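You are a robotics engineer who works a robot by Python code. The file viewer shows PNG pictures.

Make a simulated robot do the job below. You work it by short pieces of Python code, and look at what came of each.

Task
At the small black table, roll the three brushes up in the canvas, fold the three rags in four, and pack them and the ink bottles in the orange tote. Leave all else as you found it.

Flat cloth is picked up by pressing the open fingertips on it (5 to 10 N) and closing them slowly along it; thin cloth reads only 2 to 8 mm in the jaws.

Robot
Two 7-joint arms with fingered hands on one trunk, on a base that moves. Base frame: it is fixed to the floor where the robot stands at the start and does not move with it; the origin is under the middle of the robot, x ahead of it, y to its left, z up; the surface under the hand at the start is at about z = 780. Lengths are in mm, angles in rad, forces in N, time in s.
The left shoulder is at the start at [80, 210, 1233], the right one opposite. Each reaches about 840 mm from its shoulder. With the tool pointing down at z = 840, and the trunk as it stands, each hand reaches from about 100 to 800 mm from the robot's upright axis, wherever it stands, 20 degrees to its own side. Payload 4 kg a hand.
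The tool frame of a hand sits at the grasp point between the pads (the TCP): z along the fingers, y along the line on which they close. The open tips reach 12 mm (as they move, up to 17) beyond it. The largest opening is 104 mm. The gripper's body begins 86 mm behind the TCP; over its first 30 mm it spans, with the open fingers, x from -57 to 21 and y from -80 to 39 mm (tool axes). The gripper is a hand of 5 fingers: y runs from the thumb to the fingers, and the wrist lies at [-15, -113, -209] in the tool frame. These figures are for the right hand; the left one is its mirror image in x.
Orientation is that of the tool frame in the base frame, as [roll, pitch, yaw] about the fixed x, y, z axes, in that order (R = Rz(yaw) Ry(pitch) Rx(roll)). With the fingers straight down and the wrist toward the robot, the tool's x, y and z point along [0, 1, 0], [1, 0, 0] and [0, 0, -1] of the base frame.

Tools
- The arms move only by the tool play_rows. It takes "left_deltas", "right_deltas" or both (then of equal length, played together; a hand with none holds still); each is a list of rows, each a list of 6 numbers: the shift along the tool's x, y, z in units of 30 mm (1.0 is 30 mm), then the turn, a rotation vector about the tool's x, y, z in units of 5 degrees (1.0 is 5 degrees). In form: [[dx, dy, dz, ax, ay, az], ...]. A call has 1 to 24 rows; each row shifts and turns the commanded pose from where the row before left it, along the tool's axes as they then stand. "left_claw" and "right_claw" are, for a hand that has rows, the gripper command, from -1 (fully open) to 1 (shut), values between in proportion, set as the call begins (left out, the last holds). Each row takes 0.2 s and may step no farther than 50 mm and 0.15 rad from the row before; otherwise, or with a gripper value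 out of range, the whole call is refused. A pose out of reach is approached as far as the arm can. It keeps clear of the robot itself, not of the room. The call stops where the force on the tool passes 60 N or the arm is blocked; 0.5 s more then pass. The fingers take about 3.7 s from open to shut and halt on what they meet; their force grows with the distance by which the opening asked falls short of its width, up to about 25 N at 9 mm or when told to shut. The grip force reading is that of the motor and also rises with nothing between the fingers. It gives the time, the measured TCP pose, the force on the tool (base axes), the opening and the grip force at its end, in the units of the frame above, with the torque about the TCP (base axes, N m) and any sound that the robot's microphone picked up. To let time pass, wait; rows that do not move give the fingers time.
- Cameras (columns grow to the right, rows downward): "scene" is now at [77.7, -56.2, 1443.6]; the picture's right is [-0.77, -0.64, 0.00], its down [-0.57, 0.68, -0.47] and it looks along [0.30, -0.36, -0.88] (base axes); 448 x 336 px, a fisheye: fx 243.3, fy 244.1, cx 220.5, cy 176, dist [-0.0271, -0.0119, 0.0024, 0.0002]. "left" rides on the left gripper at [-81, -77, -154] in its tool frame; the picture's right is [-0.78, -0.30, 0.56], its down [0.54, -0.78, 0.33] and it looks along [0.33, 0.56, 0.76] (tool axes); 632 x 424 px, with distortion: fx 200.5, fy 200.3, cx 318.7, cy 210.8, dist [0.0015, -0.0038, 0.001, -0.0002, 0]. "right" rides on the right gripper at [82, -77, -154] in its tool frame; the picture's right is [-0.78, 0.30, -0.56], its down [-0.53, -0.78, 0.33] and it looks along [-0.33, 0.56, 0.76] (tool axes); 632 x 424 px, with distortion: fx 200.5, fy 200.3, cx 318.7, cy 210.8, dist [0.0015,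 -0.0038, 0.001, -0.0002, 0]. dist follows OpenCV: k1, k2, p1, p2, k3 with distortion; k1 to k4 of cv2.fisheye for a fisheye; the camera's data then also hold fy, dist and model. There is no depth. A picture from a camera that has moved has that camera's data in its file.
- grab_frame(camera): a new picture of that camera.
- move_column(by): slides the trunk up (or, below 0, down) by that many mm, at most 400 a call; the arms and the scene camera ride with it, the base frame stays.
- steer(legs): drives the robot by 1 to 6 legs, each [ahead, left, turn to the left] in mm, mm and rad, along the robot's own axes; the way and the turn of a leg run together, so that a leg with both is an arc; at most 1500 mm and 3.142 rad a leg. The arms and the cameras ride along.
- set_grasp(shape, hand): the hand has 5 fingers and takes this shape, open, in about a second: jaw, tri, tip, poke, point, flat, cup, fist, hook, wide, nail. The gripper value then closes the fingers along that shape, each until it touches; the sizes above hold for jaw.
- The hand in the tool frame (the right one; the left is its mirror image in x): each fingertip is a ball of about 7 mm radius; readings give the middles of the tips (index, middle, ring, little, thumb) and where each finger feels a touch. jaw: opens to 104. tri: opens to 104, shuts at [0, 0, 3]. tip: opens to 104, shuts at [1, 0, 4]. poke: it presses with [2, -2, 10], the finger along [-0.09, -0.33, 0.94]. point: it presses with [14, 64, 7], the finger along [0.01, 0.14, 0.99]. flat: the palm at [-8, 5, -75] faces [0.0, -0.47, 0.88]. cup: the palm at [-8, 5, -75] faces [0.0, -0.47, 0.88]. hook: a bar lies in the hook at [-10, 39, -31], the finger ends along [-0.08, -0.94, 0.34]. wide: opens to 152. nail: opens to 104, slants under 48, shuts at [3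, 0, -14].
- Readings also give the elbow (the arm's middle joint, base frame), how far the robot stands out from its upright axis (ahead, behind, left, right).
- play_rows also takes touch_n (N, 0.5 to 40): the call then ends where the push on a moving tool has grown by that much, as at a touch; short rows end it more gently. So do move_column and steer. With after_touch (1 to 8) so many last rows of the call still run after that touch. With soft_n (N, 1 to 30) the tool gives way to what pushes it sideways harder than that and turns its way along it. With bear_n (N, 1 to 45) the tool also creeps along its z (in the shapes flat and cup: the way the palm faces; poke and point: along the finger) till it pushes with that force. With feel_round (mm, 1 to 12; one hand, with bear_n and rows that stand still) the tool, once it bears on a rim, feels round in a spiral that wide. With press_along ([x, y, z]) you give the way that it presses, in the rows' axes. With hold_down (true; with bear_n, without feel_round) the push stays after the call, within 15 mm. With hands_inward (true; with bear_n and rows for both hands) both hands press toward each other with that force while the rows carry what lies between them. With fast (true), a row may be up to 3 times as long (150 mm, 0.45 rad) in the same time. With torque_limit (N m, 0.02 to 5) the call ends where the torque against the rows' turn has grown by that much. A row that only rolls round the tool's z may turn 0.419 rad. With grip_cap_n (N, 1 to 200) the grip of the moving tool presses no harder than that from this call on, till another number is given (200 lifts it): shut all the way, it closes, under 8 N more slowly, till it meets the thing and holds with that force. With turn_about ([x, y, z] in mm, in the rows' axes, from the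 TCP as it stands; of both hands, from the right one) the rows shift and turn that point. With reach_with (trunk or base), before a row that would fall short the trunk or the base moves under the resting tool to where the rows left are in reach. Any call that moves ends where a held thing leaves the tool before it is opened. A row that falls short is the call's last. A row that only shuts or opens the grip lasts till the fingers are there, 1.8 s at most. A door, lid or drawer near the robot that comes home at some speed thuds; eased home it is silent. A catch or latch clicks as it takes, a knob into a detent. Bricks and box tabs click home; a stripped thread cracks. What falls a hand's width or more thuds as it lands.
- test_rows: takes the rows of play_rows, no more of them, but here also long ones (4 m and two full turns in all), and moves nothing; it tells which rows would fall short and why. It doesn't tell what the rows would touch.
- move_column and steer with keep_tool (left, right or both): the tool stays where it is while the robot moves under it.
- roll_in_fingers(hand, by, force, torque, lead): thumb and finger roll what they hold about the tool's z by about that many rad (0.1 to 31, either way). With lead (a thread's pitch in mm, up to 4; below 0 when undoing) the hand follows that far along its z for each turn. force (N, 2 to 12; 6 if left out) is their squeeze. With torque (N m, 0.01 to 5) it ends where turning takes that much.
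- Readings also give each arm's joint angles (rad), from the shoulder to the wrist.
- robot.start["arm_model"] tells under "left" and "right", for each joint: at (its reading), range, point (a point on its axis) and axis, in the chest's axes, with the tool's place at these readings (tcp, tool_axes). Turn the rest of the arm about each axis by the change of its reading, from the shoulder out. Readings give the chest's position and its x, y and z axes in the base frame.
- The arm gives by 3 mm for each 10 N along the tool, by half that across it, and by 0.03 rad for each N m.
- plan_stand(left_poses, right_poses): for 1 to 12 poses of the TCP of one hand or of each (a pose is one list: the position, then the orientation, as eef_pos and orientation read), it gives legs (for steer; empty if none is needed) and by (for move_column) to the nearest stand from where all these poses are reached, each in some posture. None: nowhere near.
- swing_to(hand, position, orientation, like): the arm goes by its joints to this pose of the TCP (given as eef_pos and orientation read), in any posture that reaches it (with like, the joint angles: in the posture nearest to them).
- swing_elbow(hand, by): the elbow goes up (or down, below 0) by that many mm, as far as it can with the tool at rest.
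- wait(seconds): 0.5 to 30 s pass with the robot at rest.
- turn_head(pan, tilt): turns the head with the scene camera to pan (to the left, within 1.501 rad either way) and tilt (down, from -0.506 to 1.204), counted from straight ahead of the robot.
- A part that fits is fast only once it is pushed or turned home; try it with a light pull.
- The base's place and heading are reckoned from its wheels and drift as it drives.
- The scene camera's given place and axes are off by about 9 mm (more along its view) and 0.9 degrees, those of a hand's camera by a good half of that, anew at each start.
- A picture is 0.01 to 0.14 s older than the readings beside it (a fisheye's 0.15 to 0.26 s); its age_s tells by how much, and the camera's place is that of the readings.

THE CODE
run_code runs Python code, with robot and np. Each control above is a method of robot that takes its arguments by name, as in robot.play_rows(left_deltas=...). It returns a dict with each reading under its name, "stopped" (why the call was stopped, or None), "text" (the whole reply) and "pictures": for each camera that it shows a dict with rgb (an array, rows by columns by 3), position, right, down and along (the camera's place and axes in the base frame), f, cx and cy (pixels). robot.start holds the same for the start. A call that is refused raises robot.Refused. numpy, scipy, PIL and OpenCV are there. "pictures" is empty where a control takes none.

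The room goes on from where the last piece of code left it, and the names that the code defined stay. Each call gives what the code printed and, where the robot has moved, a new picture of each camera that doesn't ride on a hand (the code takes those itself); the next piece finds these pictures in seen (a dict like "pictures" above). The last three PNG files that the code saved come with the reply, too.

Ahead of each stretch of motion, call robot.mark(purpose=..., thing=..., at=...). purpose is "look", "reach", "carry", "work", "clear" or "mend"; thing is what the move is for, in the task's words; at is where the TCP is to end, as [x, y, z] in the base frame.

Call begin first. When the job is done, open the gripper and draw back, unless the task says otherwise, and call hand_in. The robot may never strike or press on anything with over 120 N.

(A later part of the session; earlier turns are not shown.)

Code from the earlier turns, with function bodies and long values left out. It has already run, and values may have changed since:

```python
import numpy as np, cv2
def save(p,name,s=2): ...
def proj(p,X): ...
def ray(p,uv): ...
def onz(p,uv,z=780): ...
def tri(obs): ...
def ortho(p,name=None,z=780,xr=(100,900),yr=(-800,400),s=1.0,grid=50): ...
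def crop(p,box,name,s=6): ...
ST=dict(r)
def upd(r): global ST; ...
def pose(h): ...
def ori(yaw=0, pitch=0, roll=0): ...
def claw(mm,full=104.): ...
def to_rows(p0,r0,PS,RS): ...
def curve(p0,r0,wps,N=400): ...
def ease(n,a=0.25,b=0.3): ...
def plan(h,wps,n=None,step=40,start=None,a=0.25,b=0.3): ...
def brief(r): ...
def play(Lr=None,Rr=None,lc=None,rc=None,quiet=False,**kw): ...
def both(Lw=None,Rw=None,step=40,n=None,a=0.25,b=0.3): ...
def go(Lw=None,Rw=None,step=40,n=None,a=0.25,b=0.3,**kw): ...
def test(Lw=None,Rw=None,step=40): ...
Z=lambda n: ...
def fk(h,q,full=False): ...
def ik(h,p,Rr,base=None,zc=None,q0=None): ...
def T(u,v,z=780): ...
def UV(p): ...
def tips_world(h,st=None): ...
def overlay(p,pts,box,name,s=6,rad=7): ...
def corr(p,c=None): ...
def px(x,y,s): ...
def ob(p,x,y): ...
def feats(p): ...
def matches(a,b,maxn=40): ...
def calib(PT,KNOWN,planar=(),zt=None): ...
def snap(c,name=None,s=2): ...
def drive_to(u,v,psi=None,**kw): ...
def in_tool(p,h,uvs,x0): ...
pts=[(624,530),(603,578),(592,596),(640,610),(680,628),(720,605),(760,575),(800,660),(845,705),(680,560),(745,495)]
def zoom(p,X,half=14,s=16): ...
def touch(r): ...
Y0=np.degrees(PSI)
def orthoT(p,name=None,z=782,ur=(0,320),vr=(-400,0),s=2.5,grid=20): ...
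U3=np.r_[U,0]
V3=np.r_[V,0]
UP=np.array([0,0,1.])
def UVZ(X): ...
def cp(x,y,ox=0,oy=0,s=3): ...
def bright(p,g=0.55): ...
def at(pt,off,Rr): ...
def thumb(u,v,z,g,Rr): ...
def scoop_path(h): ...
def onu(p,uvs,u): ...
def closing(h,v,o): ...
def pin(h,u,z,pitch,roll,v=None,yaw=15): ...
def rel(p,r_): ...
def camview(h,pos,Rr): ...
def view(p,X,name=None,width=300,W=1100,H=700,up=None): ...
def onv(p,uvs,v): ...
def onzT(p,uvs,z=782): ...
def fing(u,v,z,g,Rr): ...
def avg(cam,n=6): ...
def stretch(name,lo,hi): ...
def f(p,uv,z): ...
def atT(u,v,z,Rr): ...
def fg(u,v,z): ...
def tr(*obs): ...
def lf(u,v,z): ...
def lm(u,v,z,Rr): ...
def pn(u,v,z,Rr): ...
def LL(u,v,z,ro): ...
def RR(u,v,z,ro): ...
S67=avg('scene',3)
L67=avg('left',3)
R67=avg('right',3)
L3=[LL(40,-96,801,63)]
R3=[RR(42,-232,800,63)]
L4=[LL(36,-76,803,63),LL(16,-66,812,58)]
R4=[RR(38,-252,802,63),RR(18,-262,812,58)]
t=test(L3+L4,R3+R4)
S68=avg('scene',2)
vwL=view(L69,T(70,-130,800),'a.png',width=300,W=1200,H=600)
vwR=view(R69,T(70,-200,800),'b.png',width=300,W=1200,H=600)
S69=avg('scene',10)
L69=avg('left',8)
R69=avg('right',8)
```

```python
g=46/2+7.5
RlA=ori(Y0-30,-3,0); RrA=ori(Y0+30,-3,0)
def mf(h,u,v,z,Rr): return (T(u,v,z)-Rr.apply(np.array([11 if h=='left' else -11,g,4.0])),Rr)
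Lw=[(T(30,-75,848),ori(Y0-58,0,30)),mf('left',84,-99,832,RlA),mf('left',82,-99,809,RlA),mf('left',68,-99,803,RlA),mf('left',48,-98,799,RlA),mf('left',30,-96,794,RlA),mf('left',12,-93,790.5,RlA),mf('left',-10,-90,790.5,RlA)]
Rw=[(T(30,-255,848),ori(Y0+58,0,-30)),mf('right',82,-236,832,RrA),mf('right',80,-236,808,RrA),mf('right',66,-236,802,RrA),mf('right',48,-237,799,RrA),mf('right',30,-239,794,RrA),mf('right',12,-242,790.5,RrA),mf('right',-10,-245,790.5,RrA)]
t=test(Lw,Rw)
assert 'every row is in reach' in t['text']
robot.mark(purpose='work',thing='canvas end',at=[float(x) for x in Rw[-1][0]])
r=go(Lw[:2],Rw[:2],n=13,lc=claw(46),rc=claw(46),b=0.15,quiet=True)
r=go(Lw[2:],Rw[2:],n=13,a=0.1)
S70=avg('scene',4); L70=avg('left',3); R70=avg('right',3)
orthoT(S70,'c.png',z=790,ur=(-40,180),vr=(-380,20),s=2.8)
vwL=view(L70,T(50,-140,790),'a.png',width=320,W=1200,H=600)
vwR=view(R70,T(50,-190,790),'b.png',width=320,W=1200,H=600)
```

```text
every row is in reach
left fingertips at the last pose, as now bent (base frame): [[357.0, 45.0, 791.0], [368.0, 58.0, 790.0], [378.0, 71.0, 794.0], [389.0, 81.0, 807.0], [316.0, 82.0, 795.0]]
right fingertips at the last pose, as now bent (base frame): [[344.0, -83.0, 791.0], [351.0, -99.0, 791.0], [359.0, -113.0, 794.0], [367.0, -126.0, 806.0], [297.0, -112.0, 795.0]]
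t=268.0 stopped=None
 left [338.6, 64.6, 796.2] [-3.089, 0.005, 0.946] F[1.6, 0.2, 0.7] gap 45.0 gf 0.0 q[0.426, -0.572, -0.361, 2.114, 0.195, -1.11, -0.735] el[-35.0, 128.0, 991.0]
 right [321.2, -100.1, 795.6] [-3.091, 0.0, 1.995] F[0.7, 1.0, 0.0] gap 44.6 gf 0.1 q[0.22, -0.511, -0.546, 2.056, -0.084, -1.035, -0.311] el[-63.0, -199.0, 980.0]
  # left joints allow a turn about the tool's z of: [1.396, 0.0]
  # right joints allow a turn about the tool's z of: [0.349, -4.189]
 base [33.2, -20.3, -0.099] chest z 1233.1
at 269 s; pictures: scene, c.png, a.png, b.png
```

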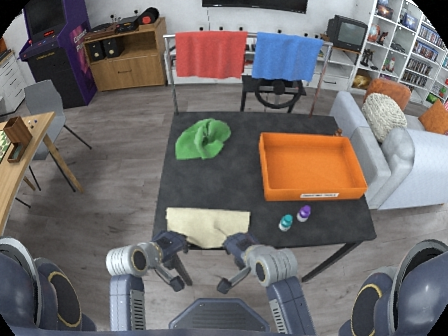

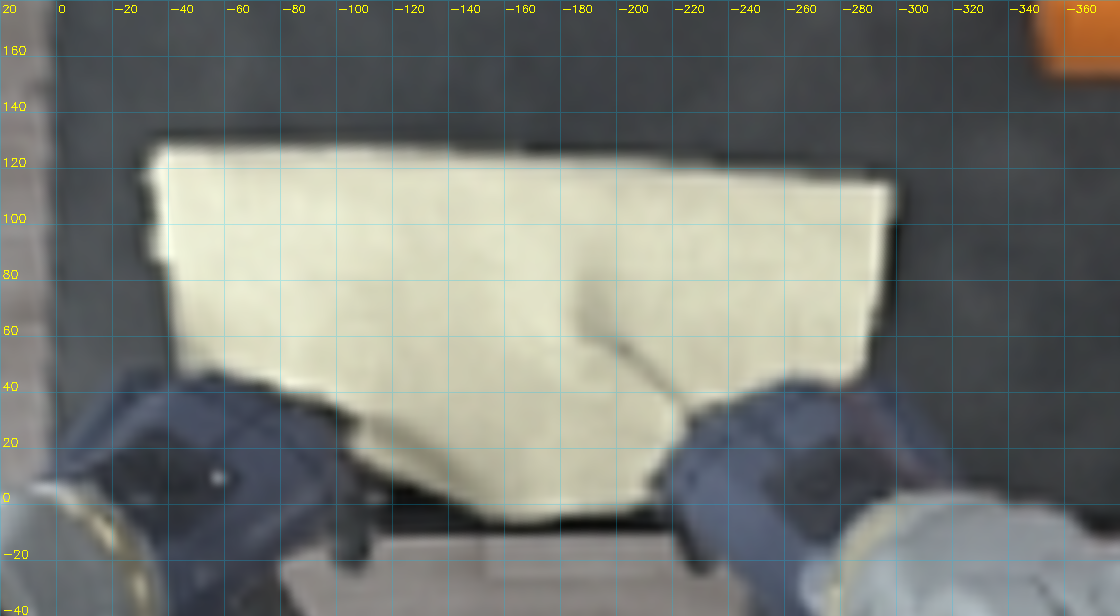

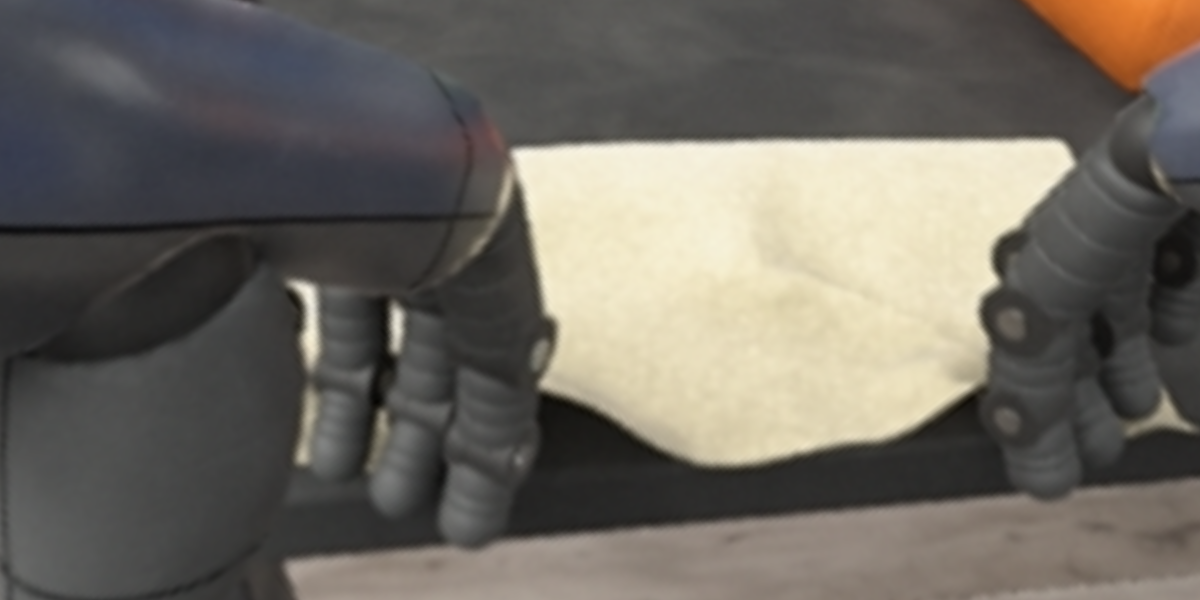

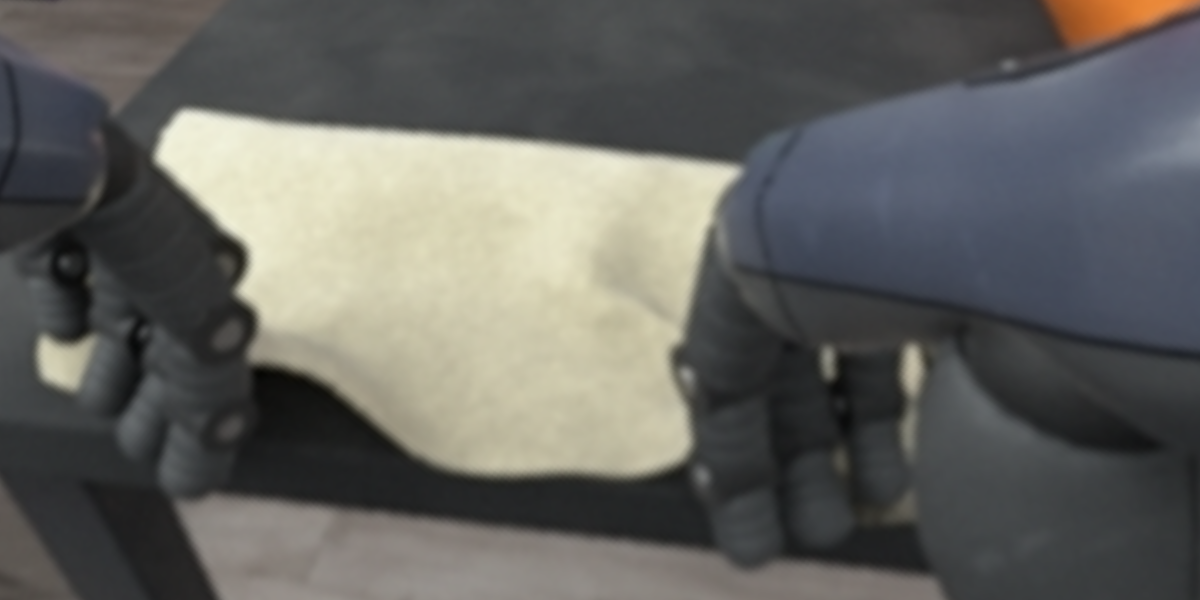

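```python
Rl=ori(Y0-6,4,0); Rr=ori(Y0+4,4,0)
Lw=[(T(0,-62,832),ori(Y0-24,2,0)),(T(88,-46,832),Rl)]
Rw=[(T(0,-268,832),ori(Y0+22,2,0)),(T(78,-277,832),Rr)]
t=test(Lw,Rw)
assert 'every row is in reach' in t['text']
robot.mark(purpose='reach',thing='canvas roll ends',at=[float(x) for x in T(78,-277,795)])
r=go(Lw,Rw,n=9,lc=claw(28),rc=claw(28))
S71=avg('scene',4); L71=avg('left',4); R71=avg('right',4)
orthoT(S71,'c.png',z=790,ur=(-40,180),vr=(-380,20),s=2.8)
orthoT(L71,'a.png',z=790,ur=(-30,150),vr=(-240,-10),s=4.5)
orthoT(R71,'b.png',z=790,ur=(-30,150),vr=(-330,-100),s=4.5)
```

```text
every row is in reach
left fingertips at the last pose, as now bent (base frame): [[500.0, 78.0, 831.0], [504.0, 95.0, 831.0], [506.0, 111.0, 835.0], [511.0, 125.0, 849.0], [441.0, 97.0, 828.0]]
right fingertips at the last pose, as now bent (base frame): [[469.0, -133.0, 831.0], [469.0, -150.0, 831.0], [469.0, -166.0, 835.0], [470.0, -181.0, 847.0], [408.0, -137.0, 828.0]]
t=270.9 stopped=None
 left [471.4, 90.1, 832.7] [3.07, -0.002, 1.365] F[-1.1, 1.5, -0.4] gap 29.0 gf 0.0 q[0.546, -0.201, -0.579, 1.983, -0.033, -1.1, -0.122] el[62.0, 155.0, 943.0]
 right [439.3, -138.2, 832.4] [3.072, 0.003, 1.539] F[-1.3, -0.3, -1.3] gap 27.6 gf 0.0 q[0.393, -0.155, -0.803, 1.934, -0.337, -1.141, 0.326] el[35.0, -224.0, 939.0]
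  # left joints allow a turn about the tool's z of: [4.014, -1.396]
  # right joints allow a turn about the tool's z of: [1.222, -4.189]
 base [33.2, -20.3, -0.099] chest z 1233.2
at 271 s; pictures: scene, c.png, a.png, b.png
```

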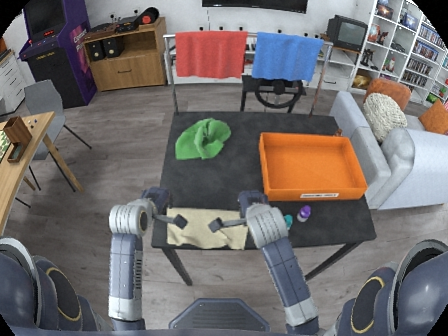

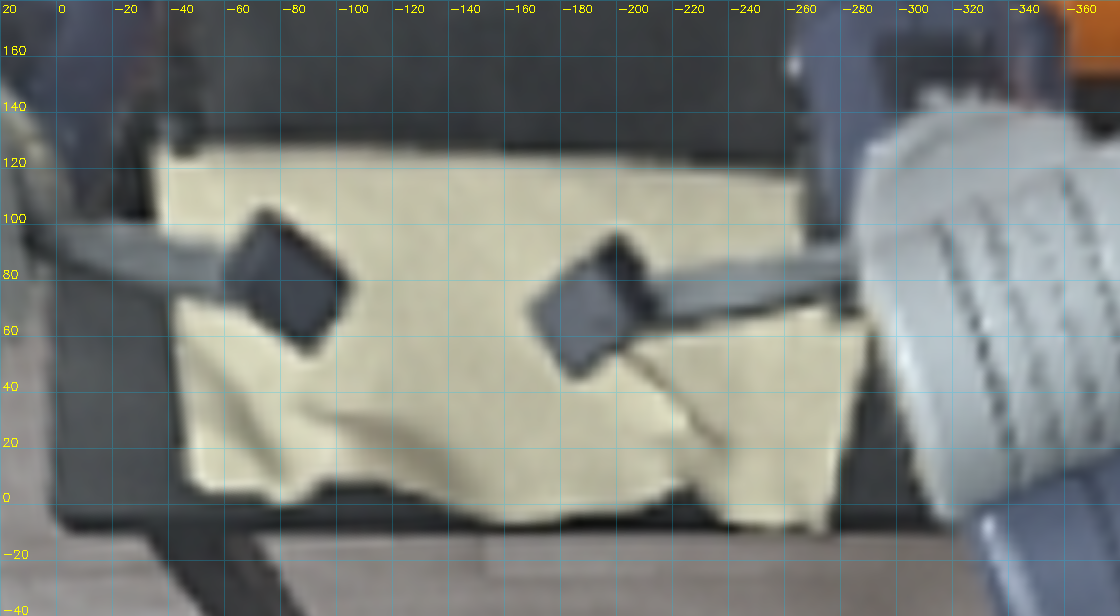

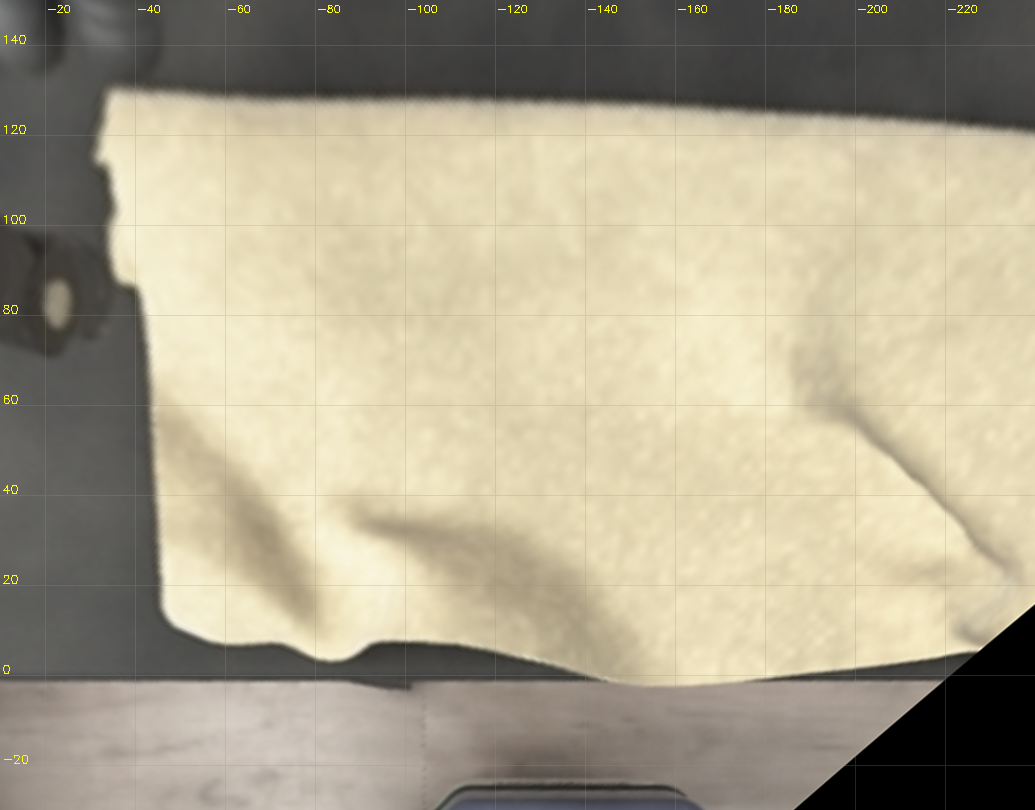

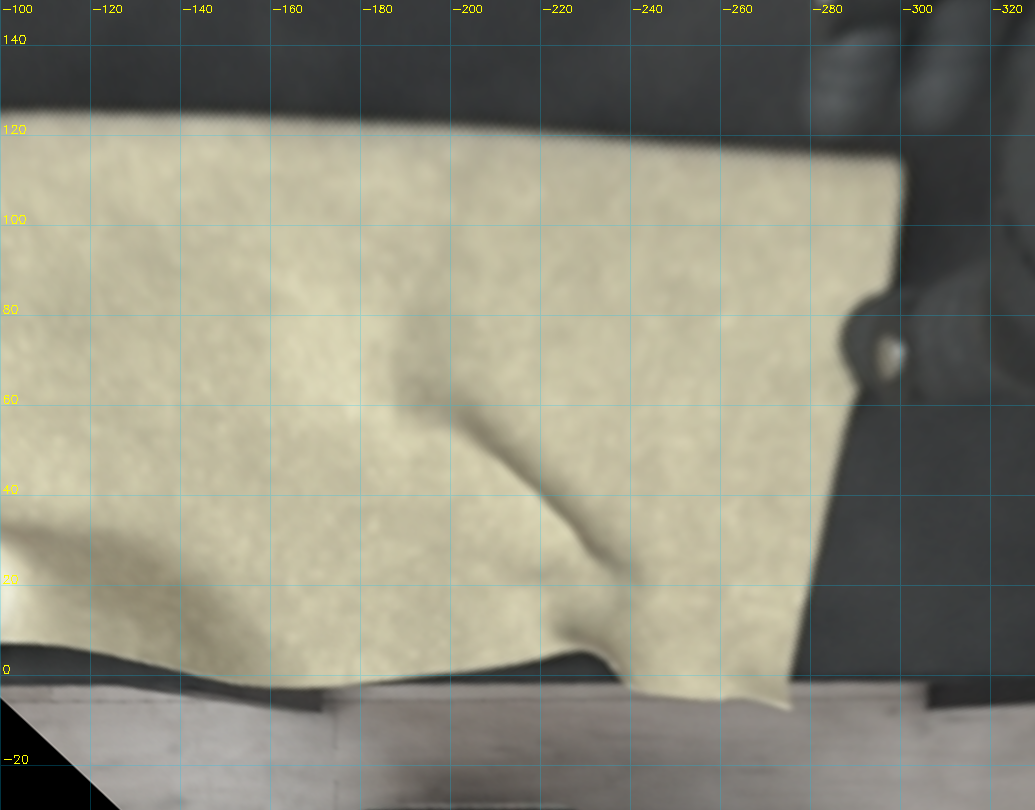

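```python
g=25/2+7.5
Rl=ori(Y0+1,3,0); Rr=ori(Y0-2,3,0)
Lw=[thumb(75,-48,812,g,Rl),thumb(75,-48,791,g,Rl)]
Rw=[thumb(61,-280,812,g,Rr),thumb(61,-280,791,g,Rr)]
t=test(Lw,Rw)
assert 'every row is in reach' in t['text']
robot.mark(purpose='reach',thing='canvas roll ends',at=[float(x) for x in Rw[-1][0]])
r=go(Lw,Rw,n=7,lc=claw(25),rc=claw(25),quiet=True)
for h in ('left','right'): print([np.round(UVZ(t),1) for t in tips_world(h)],ST[h+'_wrist_force'])
r=play(Z(6),Z(6),lc=1,rc=1,bear_n=4)
for h in ('left','right'): print([np.round(UVZ(t),1) for t in tips_world(h)])
L72=avg('left',3); R72=avg('right',3)
vwL=view(L72,T(90,-90,790),'a.png',width=200,W=1100,H=700)
vwR=view(R72,T(80,-240,790),'b.png',width=200,W=1100,H=700)
```

```text
every row is in reach
left fingertips at the last pose, as now bent (base frame): [[499.0, 80.0, 793.0], [500.0, 97.0, 793.0], [502.0, 113.0, 797.0], [505.0, 129.0, 810.0], [457.0, 90.0, 791.0]]
right fingertips at the last pose, as now bent (base frame): [[462.0, -139.0, 793.0], [460.0, -156.0, 793.0], [459.0, -172.0, 797.0], [458.0, -187.0, 809.0], [419.0, -139.0, 791.0]]
[array([115.7, -53.1, 791.3]), array([114.7, -36.6, 793.6]), array([115.1, -20.6, 796.3]), array([116.1,  -5. , 810.1]), array([ 75.5, -48.2, 791.4])] [-0.8, 0.5, 0.8]
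[array([ 102.1, -274.1,  793.1]), array([ 100.9, -291.2,  792.3]), array([ 100.2, -307.4,  795.8]), array([ 101.7, -322.9,  808.1]), array([  62. , -280.4,  791. ])] [-0.1, 0.3, -0.8]
t=275.6 stopped=None
 left [478.7, 88.3, 794.0] [3.084, 0.0, 1.484] F[1.8, 0.3, 4.4] gap 0.0 gf 13.9 q[0.541, -0.202, -0.616, 1.852, -0.166, -0.983, 0.075] el[62.0, 156.0, 943.0]
 right [442.0, -141.7, 793.6] [3.087, -0.007, 1.437] F[-0.7, 0.2, 4.7] gap 0.0 gf 13.7 q[0.398, -0.168, -0.805, 1.812, -0.421, -1.056, 0.483] el[32.0, -222.0, 940.0]
  # left_mean force: [1.75, 0.16, 4.1]
  # right_mean force: [-0.68, -1.1, 3.52]
  # left joints allow a turn about the tool's z of: [3.84, -1.571]
  # right joints allow a turn about the tool's z of: [1.222, -4.189]
 base [33.2, -20.3, -0.099] chest z 1233.2
[array([ 99.3, -55. , 788.5]), array([ 96.8, -36.2, 790.3]), array([ 94. , -19. , 794.2]), array([ 94.8,  -4.2, 806. ]), array([ 88.4, -47.7, 791.9])]
[array([  86. , -271.7,  789.2]), array([  83. , -290.3,  788.4]), array([  81.5, -307.1,  792.9]), array([  79.7, -323. ,  805.9]), array([  75.2, -277.5,  788.6])]
at 276 s; pictures: scene, a.png, b.png
```

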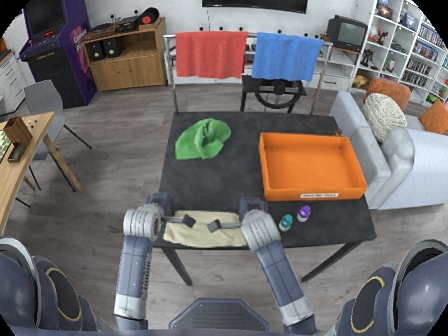

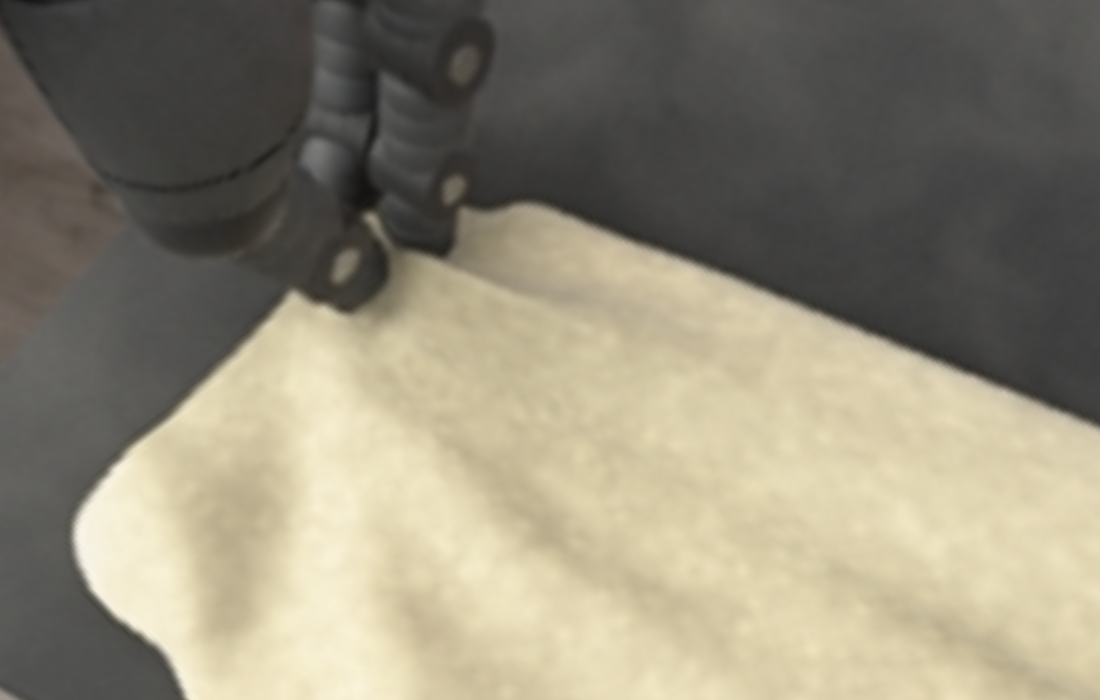

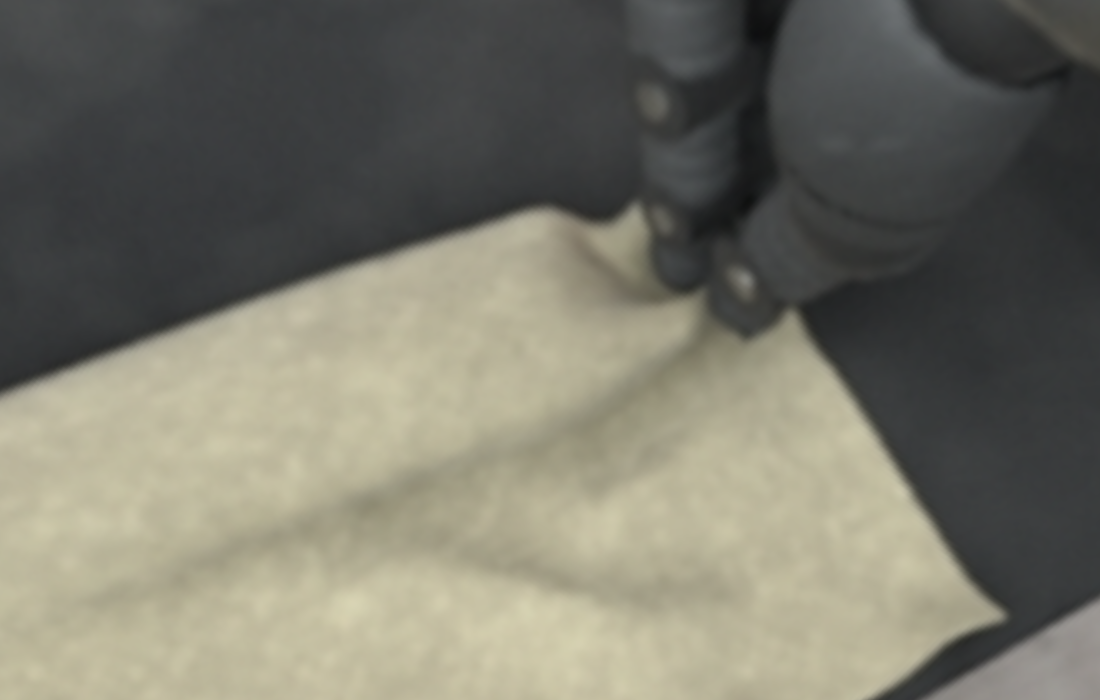

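```python
pl,Rl0=pose('left'); pr,Rr0=pose('right')
Lw=[(pl+UP*29+U3*10+V3*1.5,ori(Y0-3,3,0))]; Rw=[(pr+UP*29+U3*16-V3*1.5,ori(Y0+3,3,0))]
robot.mark(purpose='work',thing='canvas roll',at=[float(x) for x in Rw[-1][0]])
r=go(Lw,Rw,n=6)
L73=avg('left',3); R73=avg('right',3); S73=avg('scene',3)
vwL=view(L73,T(90,-140,795),'a.png',width=290,W=1200,H=700)
vwR=view(R73,T(85,-190,795),'b.png',width=290,W=1200,H=700)
orthoT(S73,'c.png',z=800,ur=(-40,180),vr=(-380,20),s=2.4)
```

```text
t=277.2 stopped=None
 left [489.2, 87.9, 821.6] [3.093, 0.0, 1.422] F[0.1, 0.1, -1.5] gap 0.0 gf 14.6 q[0.531, -0.117, -0.62, 1.899, -0.084, -1.108, 0.019] el[84.0, 168.0, 937.0]
 right [457.0, -144.7, 820.0] [3.088, 0.004, 1.522] F[-0.4, 0.0, -1.7] gap 0.0 gf 14.3 q[0.394, -0.079, -0.799, 1.857, -0.298, -1.141, 0.365] el[55.0, -235.0, 935.0]
  # left joints allow a turn about the tool's z of: [3.84, -1.396]
  # right joints allow a turn about the tool's z of: [1.222, -4.014]
 base [33.2, -20.3, -0.099] chest z 1233.2
at 277 s; pictures: scene, a.png, b.png, c.png
```

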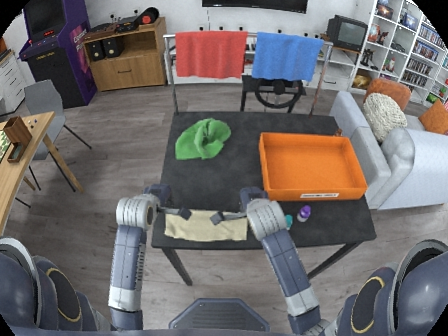

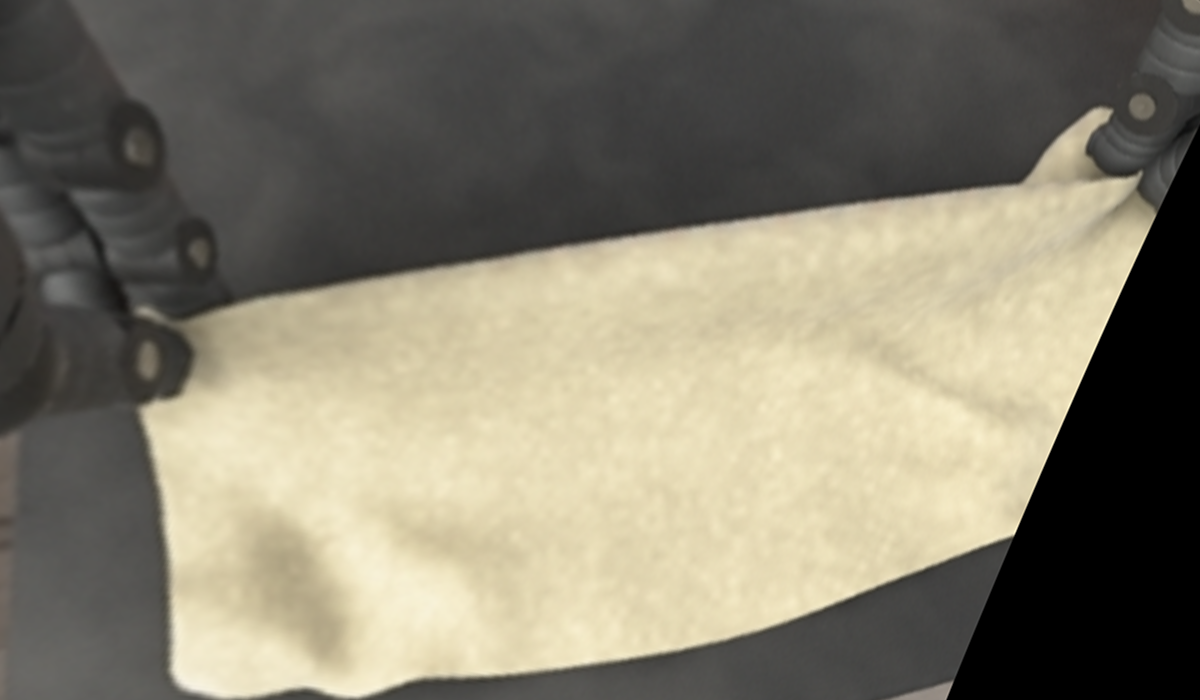

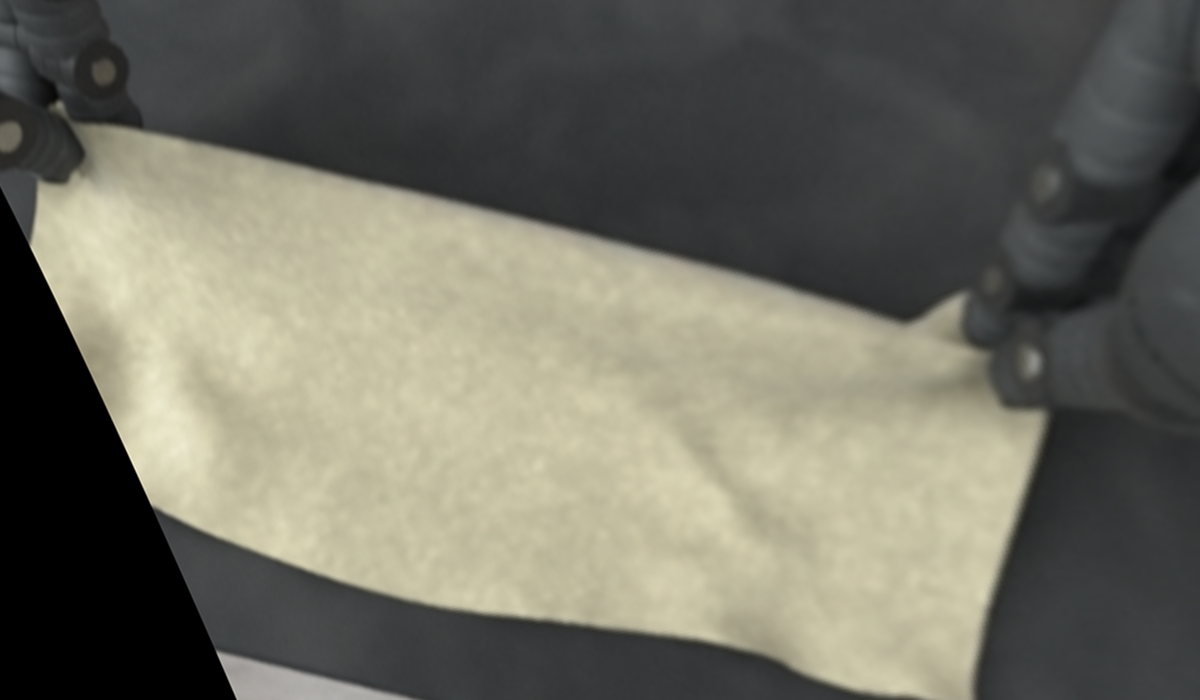

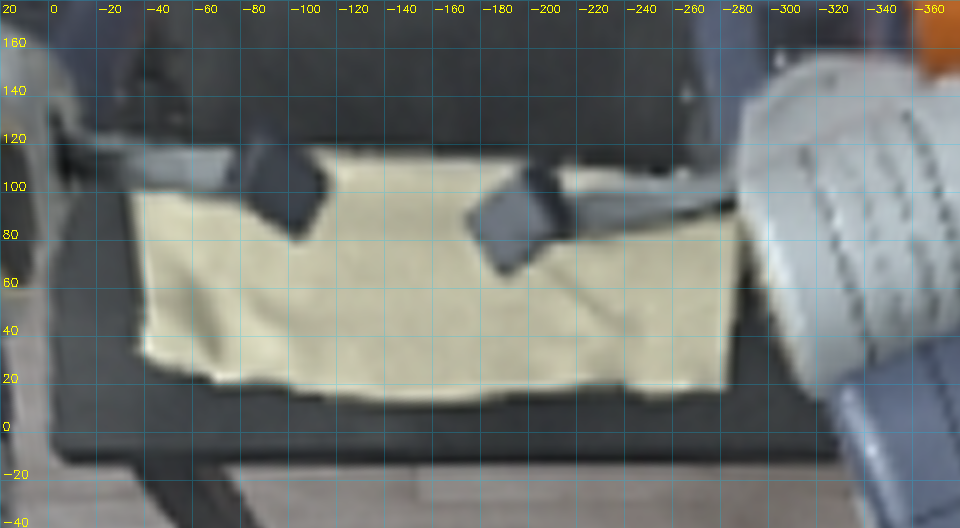

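```python
for h in ('left','right'):
    tw=tips_world(h); print(h,[np.round(UVZ(t),1) for t in tw], 'd idx',np.linalg.norm(tw[0]-tw[4]).round(1),'d mid',np.linalg.norm(tw[1]-tw[4]).round(1))
print([j['range'] for j in robot.start['arm_model']['left']['joints']] if 'joints' in robot.start['arm_model']['left'] else robot.start['arm_model']['left'])
L73=avg('left',10); R73=avg('right',10)
a=view(L73,T(98,-55,810),'a.png',width=110,W=900,H=800); stretch('a.png',30,250)
b=view(R73,T(92,-270,810),'b.png',width=110,W=900,H=800); stretch('b.png',30,215)
c=view(L73,T(92,-270,810),'c.png',width=110,W=900,H=800); stretch('c.png',30,250)
```

```text
left [array([109.2, -54.6, 816.1]), array([107.9, -35.6, 817.9]), array([106.3, -18.3, 821.8]), array([108.1,  -3.6, 833.6]), array([ 98.9, -46.6, 819.6])] d idx 13.5 d mid 14.3
right [array([ 100.5, -272.9,  815.5]), array([  97.4, -291.8,  815.7]), array([  99. , -308.5,  819.6]), array([  98.6, -324.3,  832.8]), array([  90.2, -280.6,  815.7])] d idx 12.8 d mid 13.4
{'at': [-1.19817, 0.58713, 0.44314, 1.75842, -0.67335, -1.71217, 0.4592], 'range': [[-1.8675, 1.8675], [-1.15192, 2.16421], [-2.56563, 2.56563], [0.03491, 2.56563], [-2.86234, 2.86234], [-2.00713, 2.00713], [-3.00197, 3.00197]], 'point': [[78.0, 211.9, 69.9], [78.1, 211.8, -0.1], [96.4, 165.3, -74.9], [125.6, 67.5, -259.6], [178.8, 37.7, -182.8], [305.9, -51.6, -50.5], [348.1, -51.7, -106.4]], 'axis': [[-0.0015, 0.0015, 1.0], [-0.9314, -0.364, -0.0009], [-0.2029, 0.5172, 0.8314], [-0.7119, -0.6609, 0.2374], [-0.6226, 0.4377, -0.6487], [-0.354, -0.8968, -0.2653], [-0.6031, 0.0021, 0.7977]], 'slides': [False, False, False, False, False, False, False], 'tcp': [419.7, -67.1, -259.5], 'tool_axes': [[0.0006, 1.0, -0.0022], [1.0, -0.0006, 0.0016], [0.0016, -0.0022, -1.0]]}
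at 277 s; pictures: a.png, b.png, c.png
```

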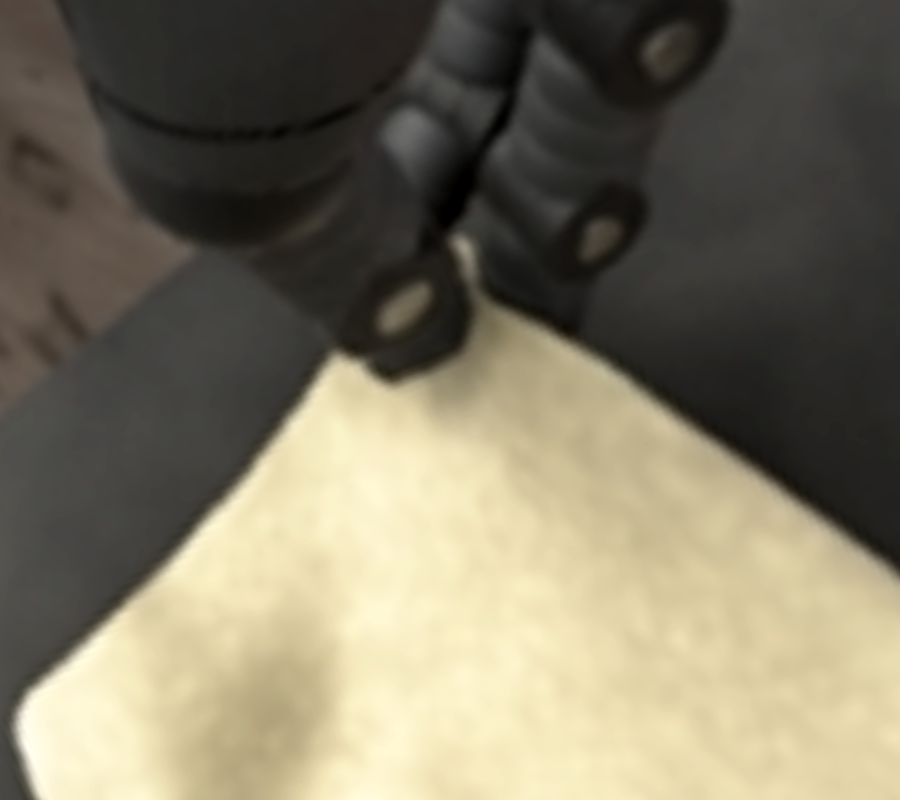

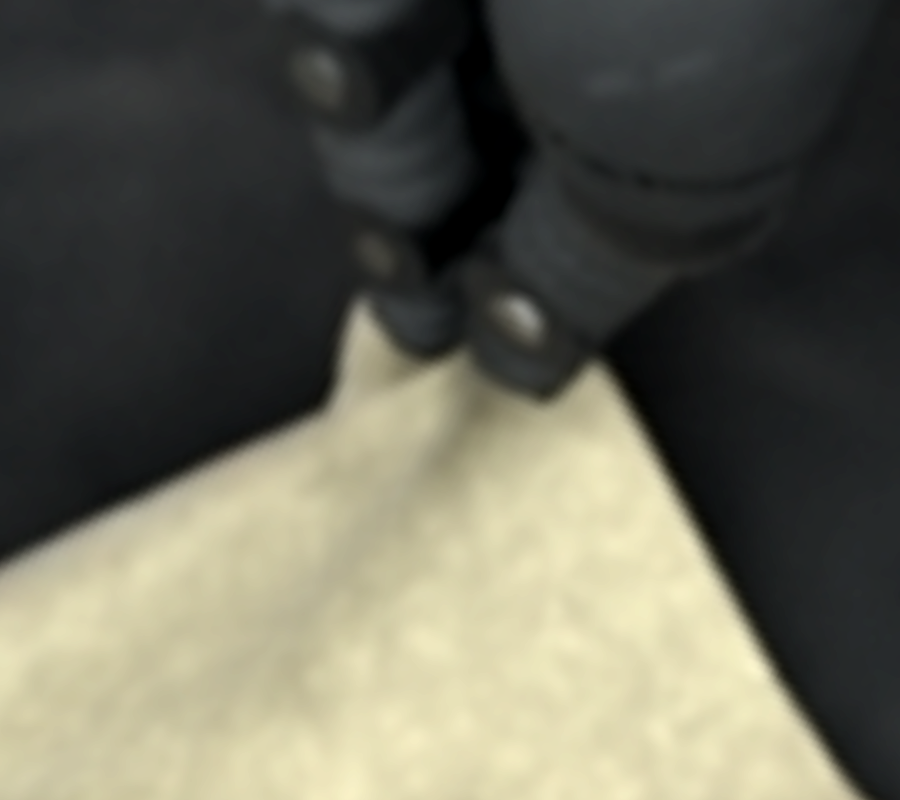

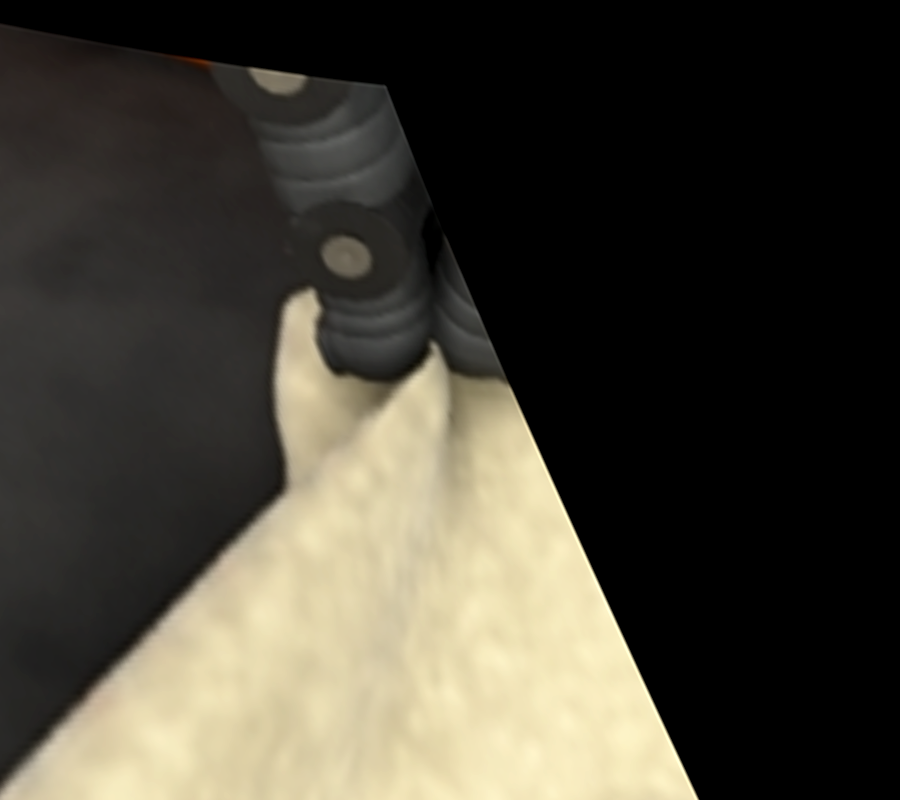

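```python
pl,Rl0=pose('left')
pp=pl+Rl0.apply([0,0,3.5])
Rl=ori(Y0-52,34,0)
Lw=[(pp-Rl.apply([0,0,3.5]),Rl)]
print(np.round(UVZ(camview('left',Lw[0][0],Rl)['position'])))
t=test(Lw,None)
assert 'every row is in reach' in t['text']
robot.mark(purpose='look',thing='canvas roll',at=[float(x) for x in Lw[-1][0]])
r=go(Lw,None,n=9)
L74=avg('left',8)
a=view(L74,T(90,-60,800),'a.png',width=150,W=1200,H=800); stretch('a.png',20,255)
```

```text
[-50.  22. 903.]
every row is in reach
left fingertips at the last pose, as now bent (base frame): [[483.0, 80.0, 819.0], [499.0, 93.0, 819.0], [511.0, 106.0, 821.0], [521.0, 118.0, 832.0], [485.0, 94.0, 815.0]]
t=279.4 stopped=None
 left [488.3, 89.6, 821.1] [2.543, -0.001, 0.568] F[-0.7, -3.0, -0.1] gap 0.0 gf 14.3 q[0.62, -0.042, -0.141, 1.534, 1.248, -1.365, -1.588] el[106.0, 165.0, 934.0]
 right [457.4, -143.6, 820.2] [3.086, 0.002, 1.522] F[-0.2, 2.4, -1.4] gap 0.0 gf 13.7 q[0.393, -0.077, -0.801, 1.855, -0.298, -1.141, 0.368] el[55.0, -235.0, 935.0]
  # left joints allow a turn about the tool's z of: [4.363, -1.222]
 base [33.2, -20.3, -0.099] chest z 1233.2
at 280 s; pictures: scene, a.png
```

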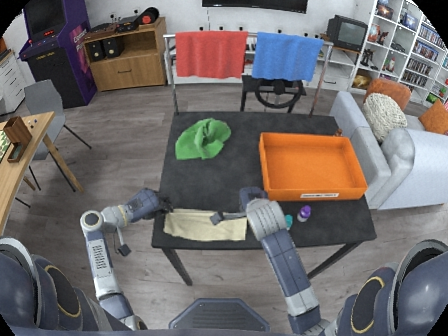

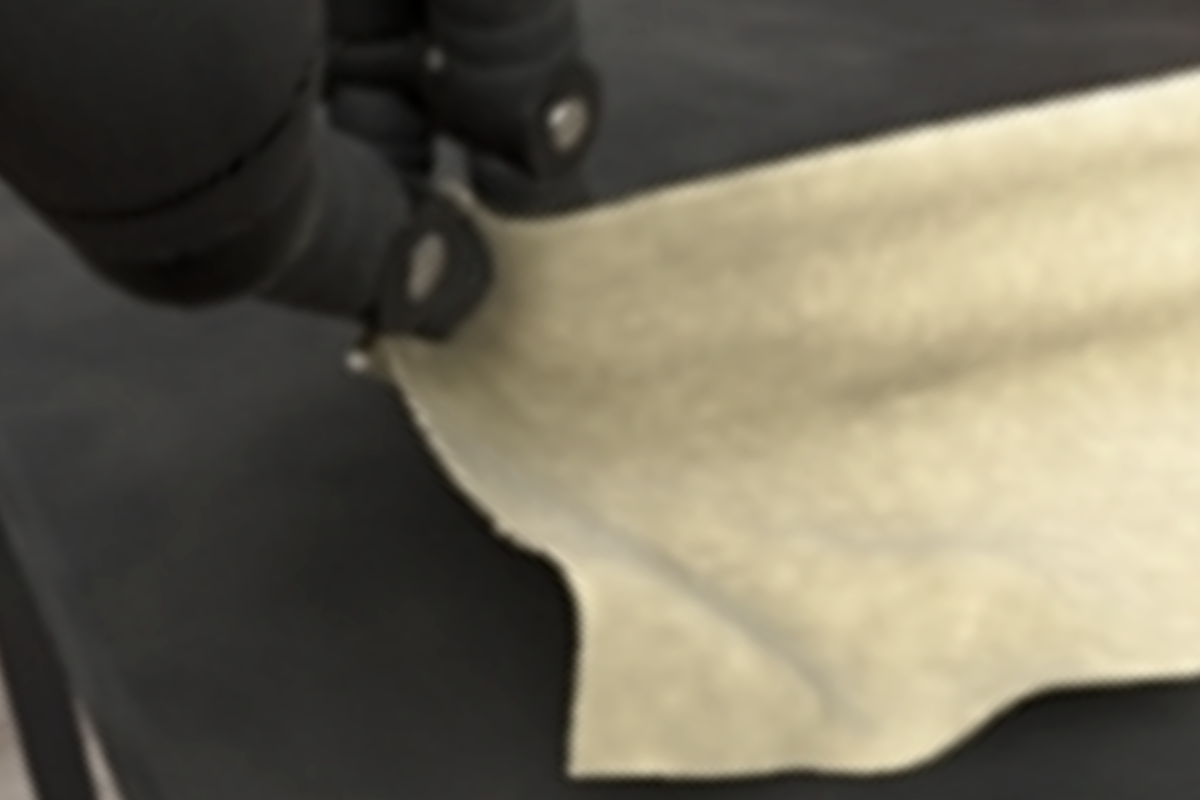

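```python
print(UVZ(L74['position']))
for uv in [(352,360),(400,385),(450,470),(500,530),(560,565),(578,620),(570,775),(1030,690)]:
    print(uv,[np.round(UVZ(onv(a,uv,v_)),0) for v_ in (-33,-42)], f(a,uv,781))
pts=[T(65,-36,785),T(85,-36,785),T(105,-36,785),T(120,-36,785),T(100,-36,800)]
print([np.round(proj(a,p_)) for p_ in pts])
```

```text
[-49.6  21.4 903. ]
Traceback (most recent call last):
  File "code113", line 3, in <module>
    print(uv,[np.round(UVZ(onv(a,uv,v_)),0) for v_ in (-33,-42)], f(a,uv,781))
                       ~~~^^^^^^^^^^^^^^
  File "code33", line 2, in UVZ
    def UVZ(X): X=np.array(X); return np.r_[UV(X),round(float(X[2]),1)]
                                                              ~^^^
IndexError: index 2 is out of bounds for axis 0 with size 1
at 280 s; pictures: none, as the robot has not moved
```

```python
for uv in [(352,360),(400,385),(450,470),(500,530),(560,565),(578,620),(570,775),(1030,690)]:
    print(uv,[np.round(np.ravel(onv(a,uv,v_)),0) for v_ in (-33,-42)], f(a,uv,781))
pts=[T(65,-36,785),T(85,-36,785),T(105,-36,785),T(120,-36,785),T(100,-36,800)]
print([np.round(proj(a,p_)) for p_ in pts])
```

```text
(352, 360) [array([104., 807.]), array([129., 791.])] [[145.  -47.7]]
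(400, 385) [array([ 88., 812.]), array([111., 796.])] [[134.5 -51.2]]
(450, 470) [array([ 76., 807.]), array([ 97., 792.])] [[110.7 -48.1]]
(500, 530) [array([ 64., 807.]), array([ 83., 791.])] [[ 95.1 -47.8]]
(560, 565) [array([ 51., 811.]), array([ 68., 796.])] [[ 84.7 -51.1]]
(578, 620) [array([ 48., 807.]), array([ 64., 791.])] [[ 74.4 -47.8]]
(570, 775) [array([ 50., 785.]), array([ 66., 765.])] [[ 52.8 -34.7]]
(1030, 690) [array([ -6., 842.]), array([  2., 831.])] [[ 37.9 -86.4]]
[array([[527., 675.]]), array([[450., 577.]]), array([[384., 493.]]), array([[340., 438.]]), array([[391., 415.]])]
at 280 s; pictures: none, as the robot has not moved
```

```python
Rl=ori(Y0-14,30,0); Rr=ori(Y0+14,30,0)
pl,Rl0=pose('left'); pr,Rr0=pose('right')
ppl=UVZ(pl+Rl0.apply([0,0,3.5])); ppr=UVZ(pr+Rr0.apply([0,0,3.5])); print(ppl,ppr)
Lw=[pn(112,ppl[1]-2,845,ori(Y0-32,32,0)),pn(130,ppl[1]-8,885,Rl)]
Rw=[pn(108,ppr[1]-1,845,ori(Y0+8,16,0)),pn(130,ppr[1]-7,885,Rr)]
t=test(Lw,Rw)
assert 'every row is in reach' in t['text']
robot.mark(purpose='carry',thing='canvas roll',at=[float(x) for x in Rw[-1][0]])
r=go(Lw,Rw,n=9)
L75=avg('left',3); R75=avg('right',3); S75=avg('scene',2)
vwL=view(L75,T(120,-150,845),'a.png',width=330,W=1200,H=800)
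vwR=view(R75,T(120,-190,845),'b.png',width=330,W=1200,H=800)
```

```text
[105.9 -46.7 818.2] [  97.5 -280.3  816.7]
every row is in reach
left fingertips at the last pose, as now bent (base frame): [[513.0, 68.0, 885.0], [518.0, 87.0, 886.0], [519.0, 105.0, 887.0], [520.0, 120.0, 899.0], [507.0, 80.0, 882.0]]
right fingertips at the last pose, as now bent (base frame): [[492.0, -146.0, 886.0], [490.0, -167.0, 884.0], [492.0, -183.0, 887.0], [488.0, -198.0, 899.0], [484.0, -154.0, 882.0]]
t=282.3 stopped=None
 left [510.5, 78.0, 887.3] [2.623, -0.008, 1.219] F[0.5, 0.0, -0.4] gap 0.0 gf 13.9 q[0.663, -0.342, -0.494, 2.004, 0.531, -0.7, -0.768] el[32.0, 124.0, 956.0]
 right [487.5, -155.6, 887.9] [2.621, -0.002, 1.711] F[-1.4, -0.3, -2.4] gap 0.0 gf 14.1 q[0.286, -0.295, -0.464, 1.981, 0.04, -0.557, -0.183] el[-6.0, -209.0, 951.0]
  # left joints allow a turn about the tool's z of: [5.236, 0.0]
  # right joints allow a turn about the tool's z of: [0.349, -5.236]
 base [33.2, -20.3, -0.099] chest z 1232.5
at 282 s; pictures: scene, a.png, b.png
```

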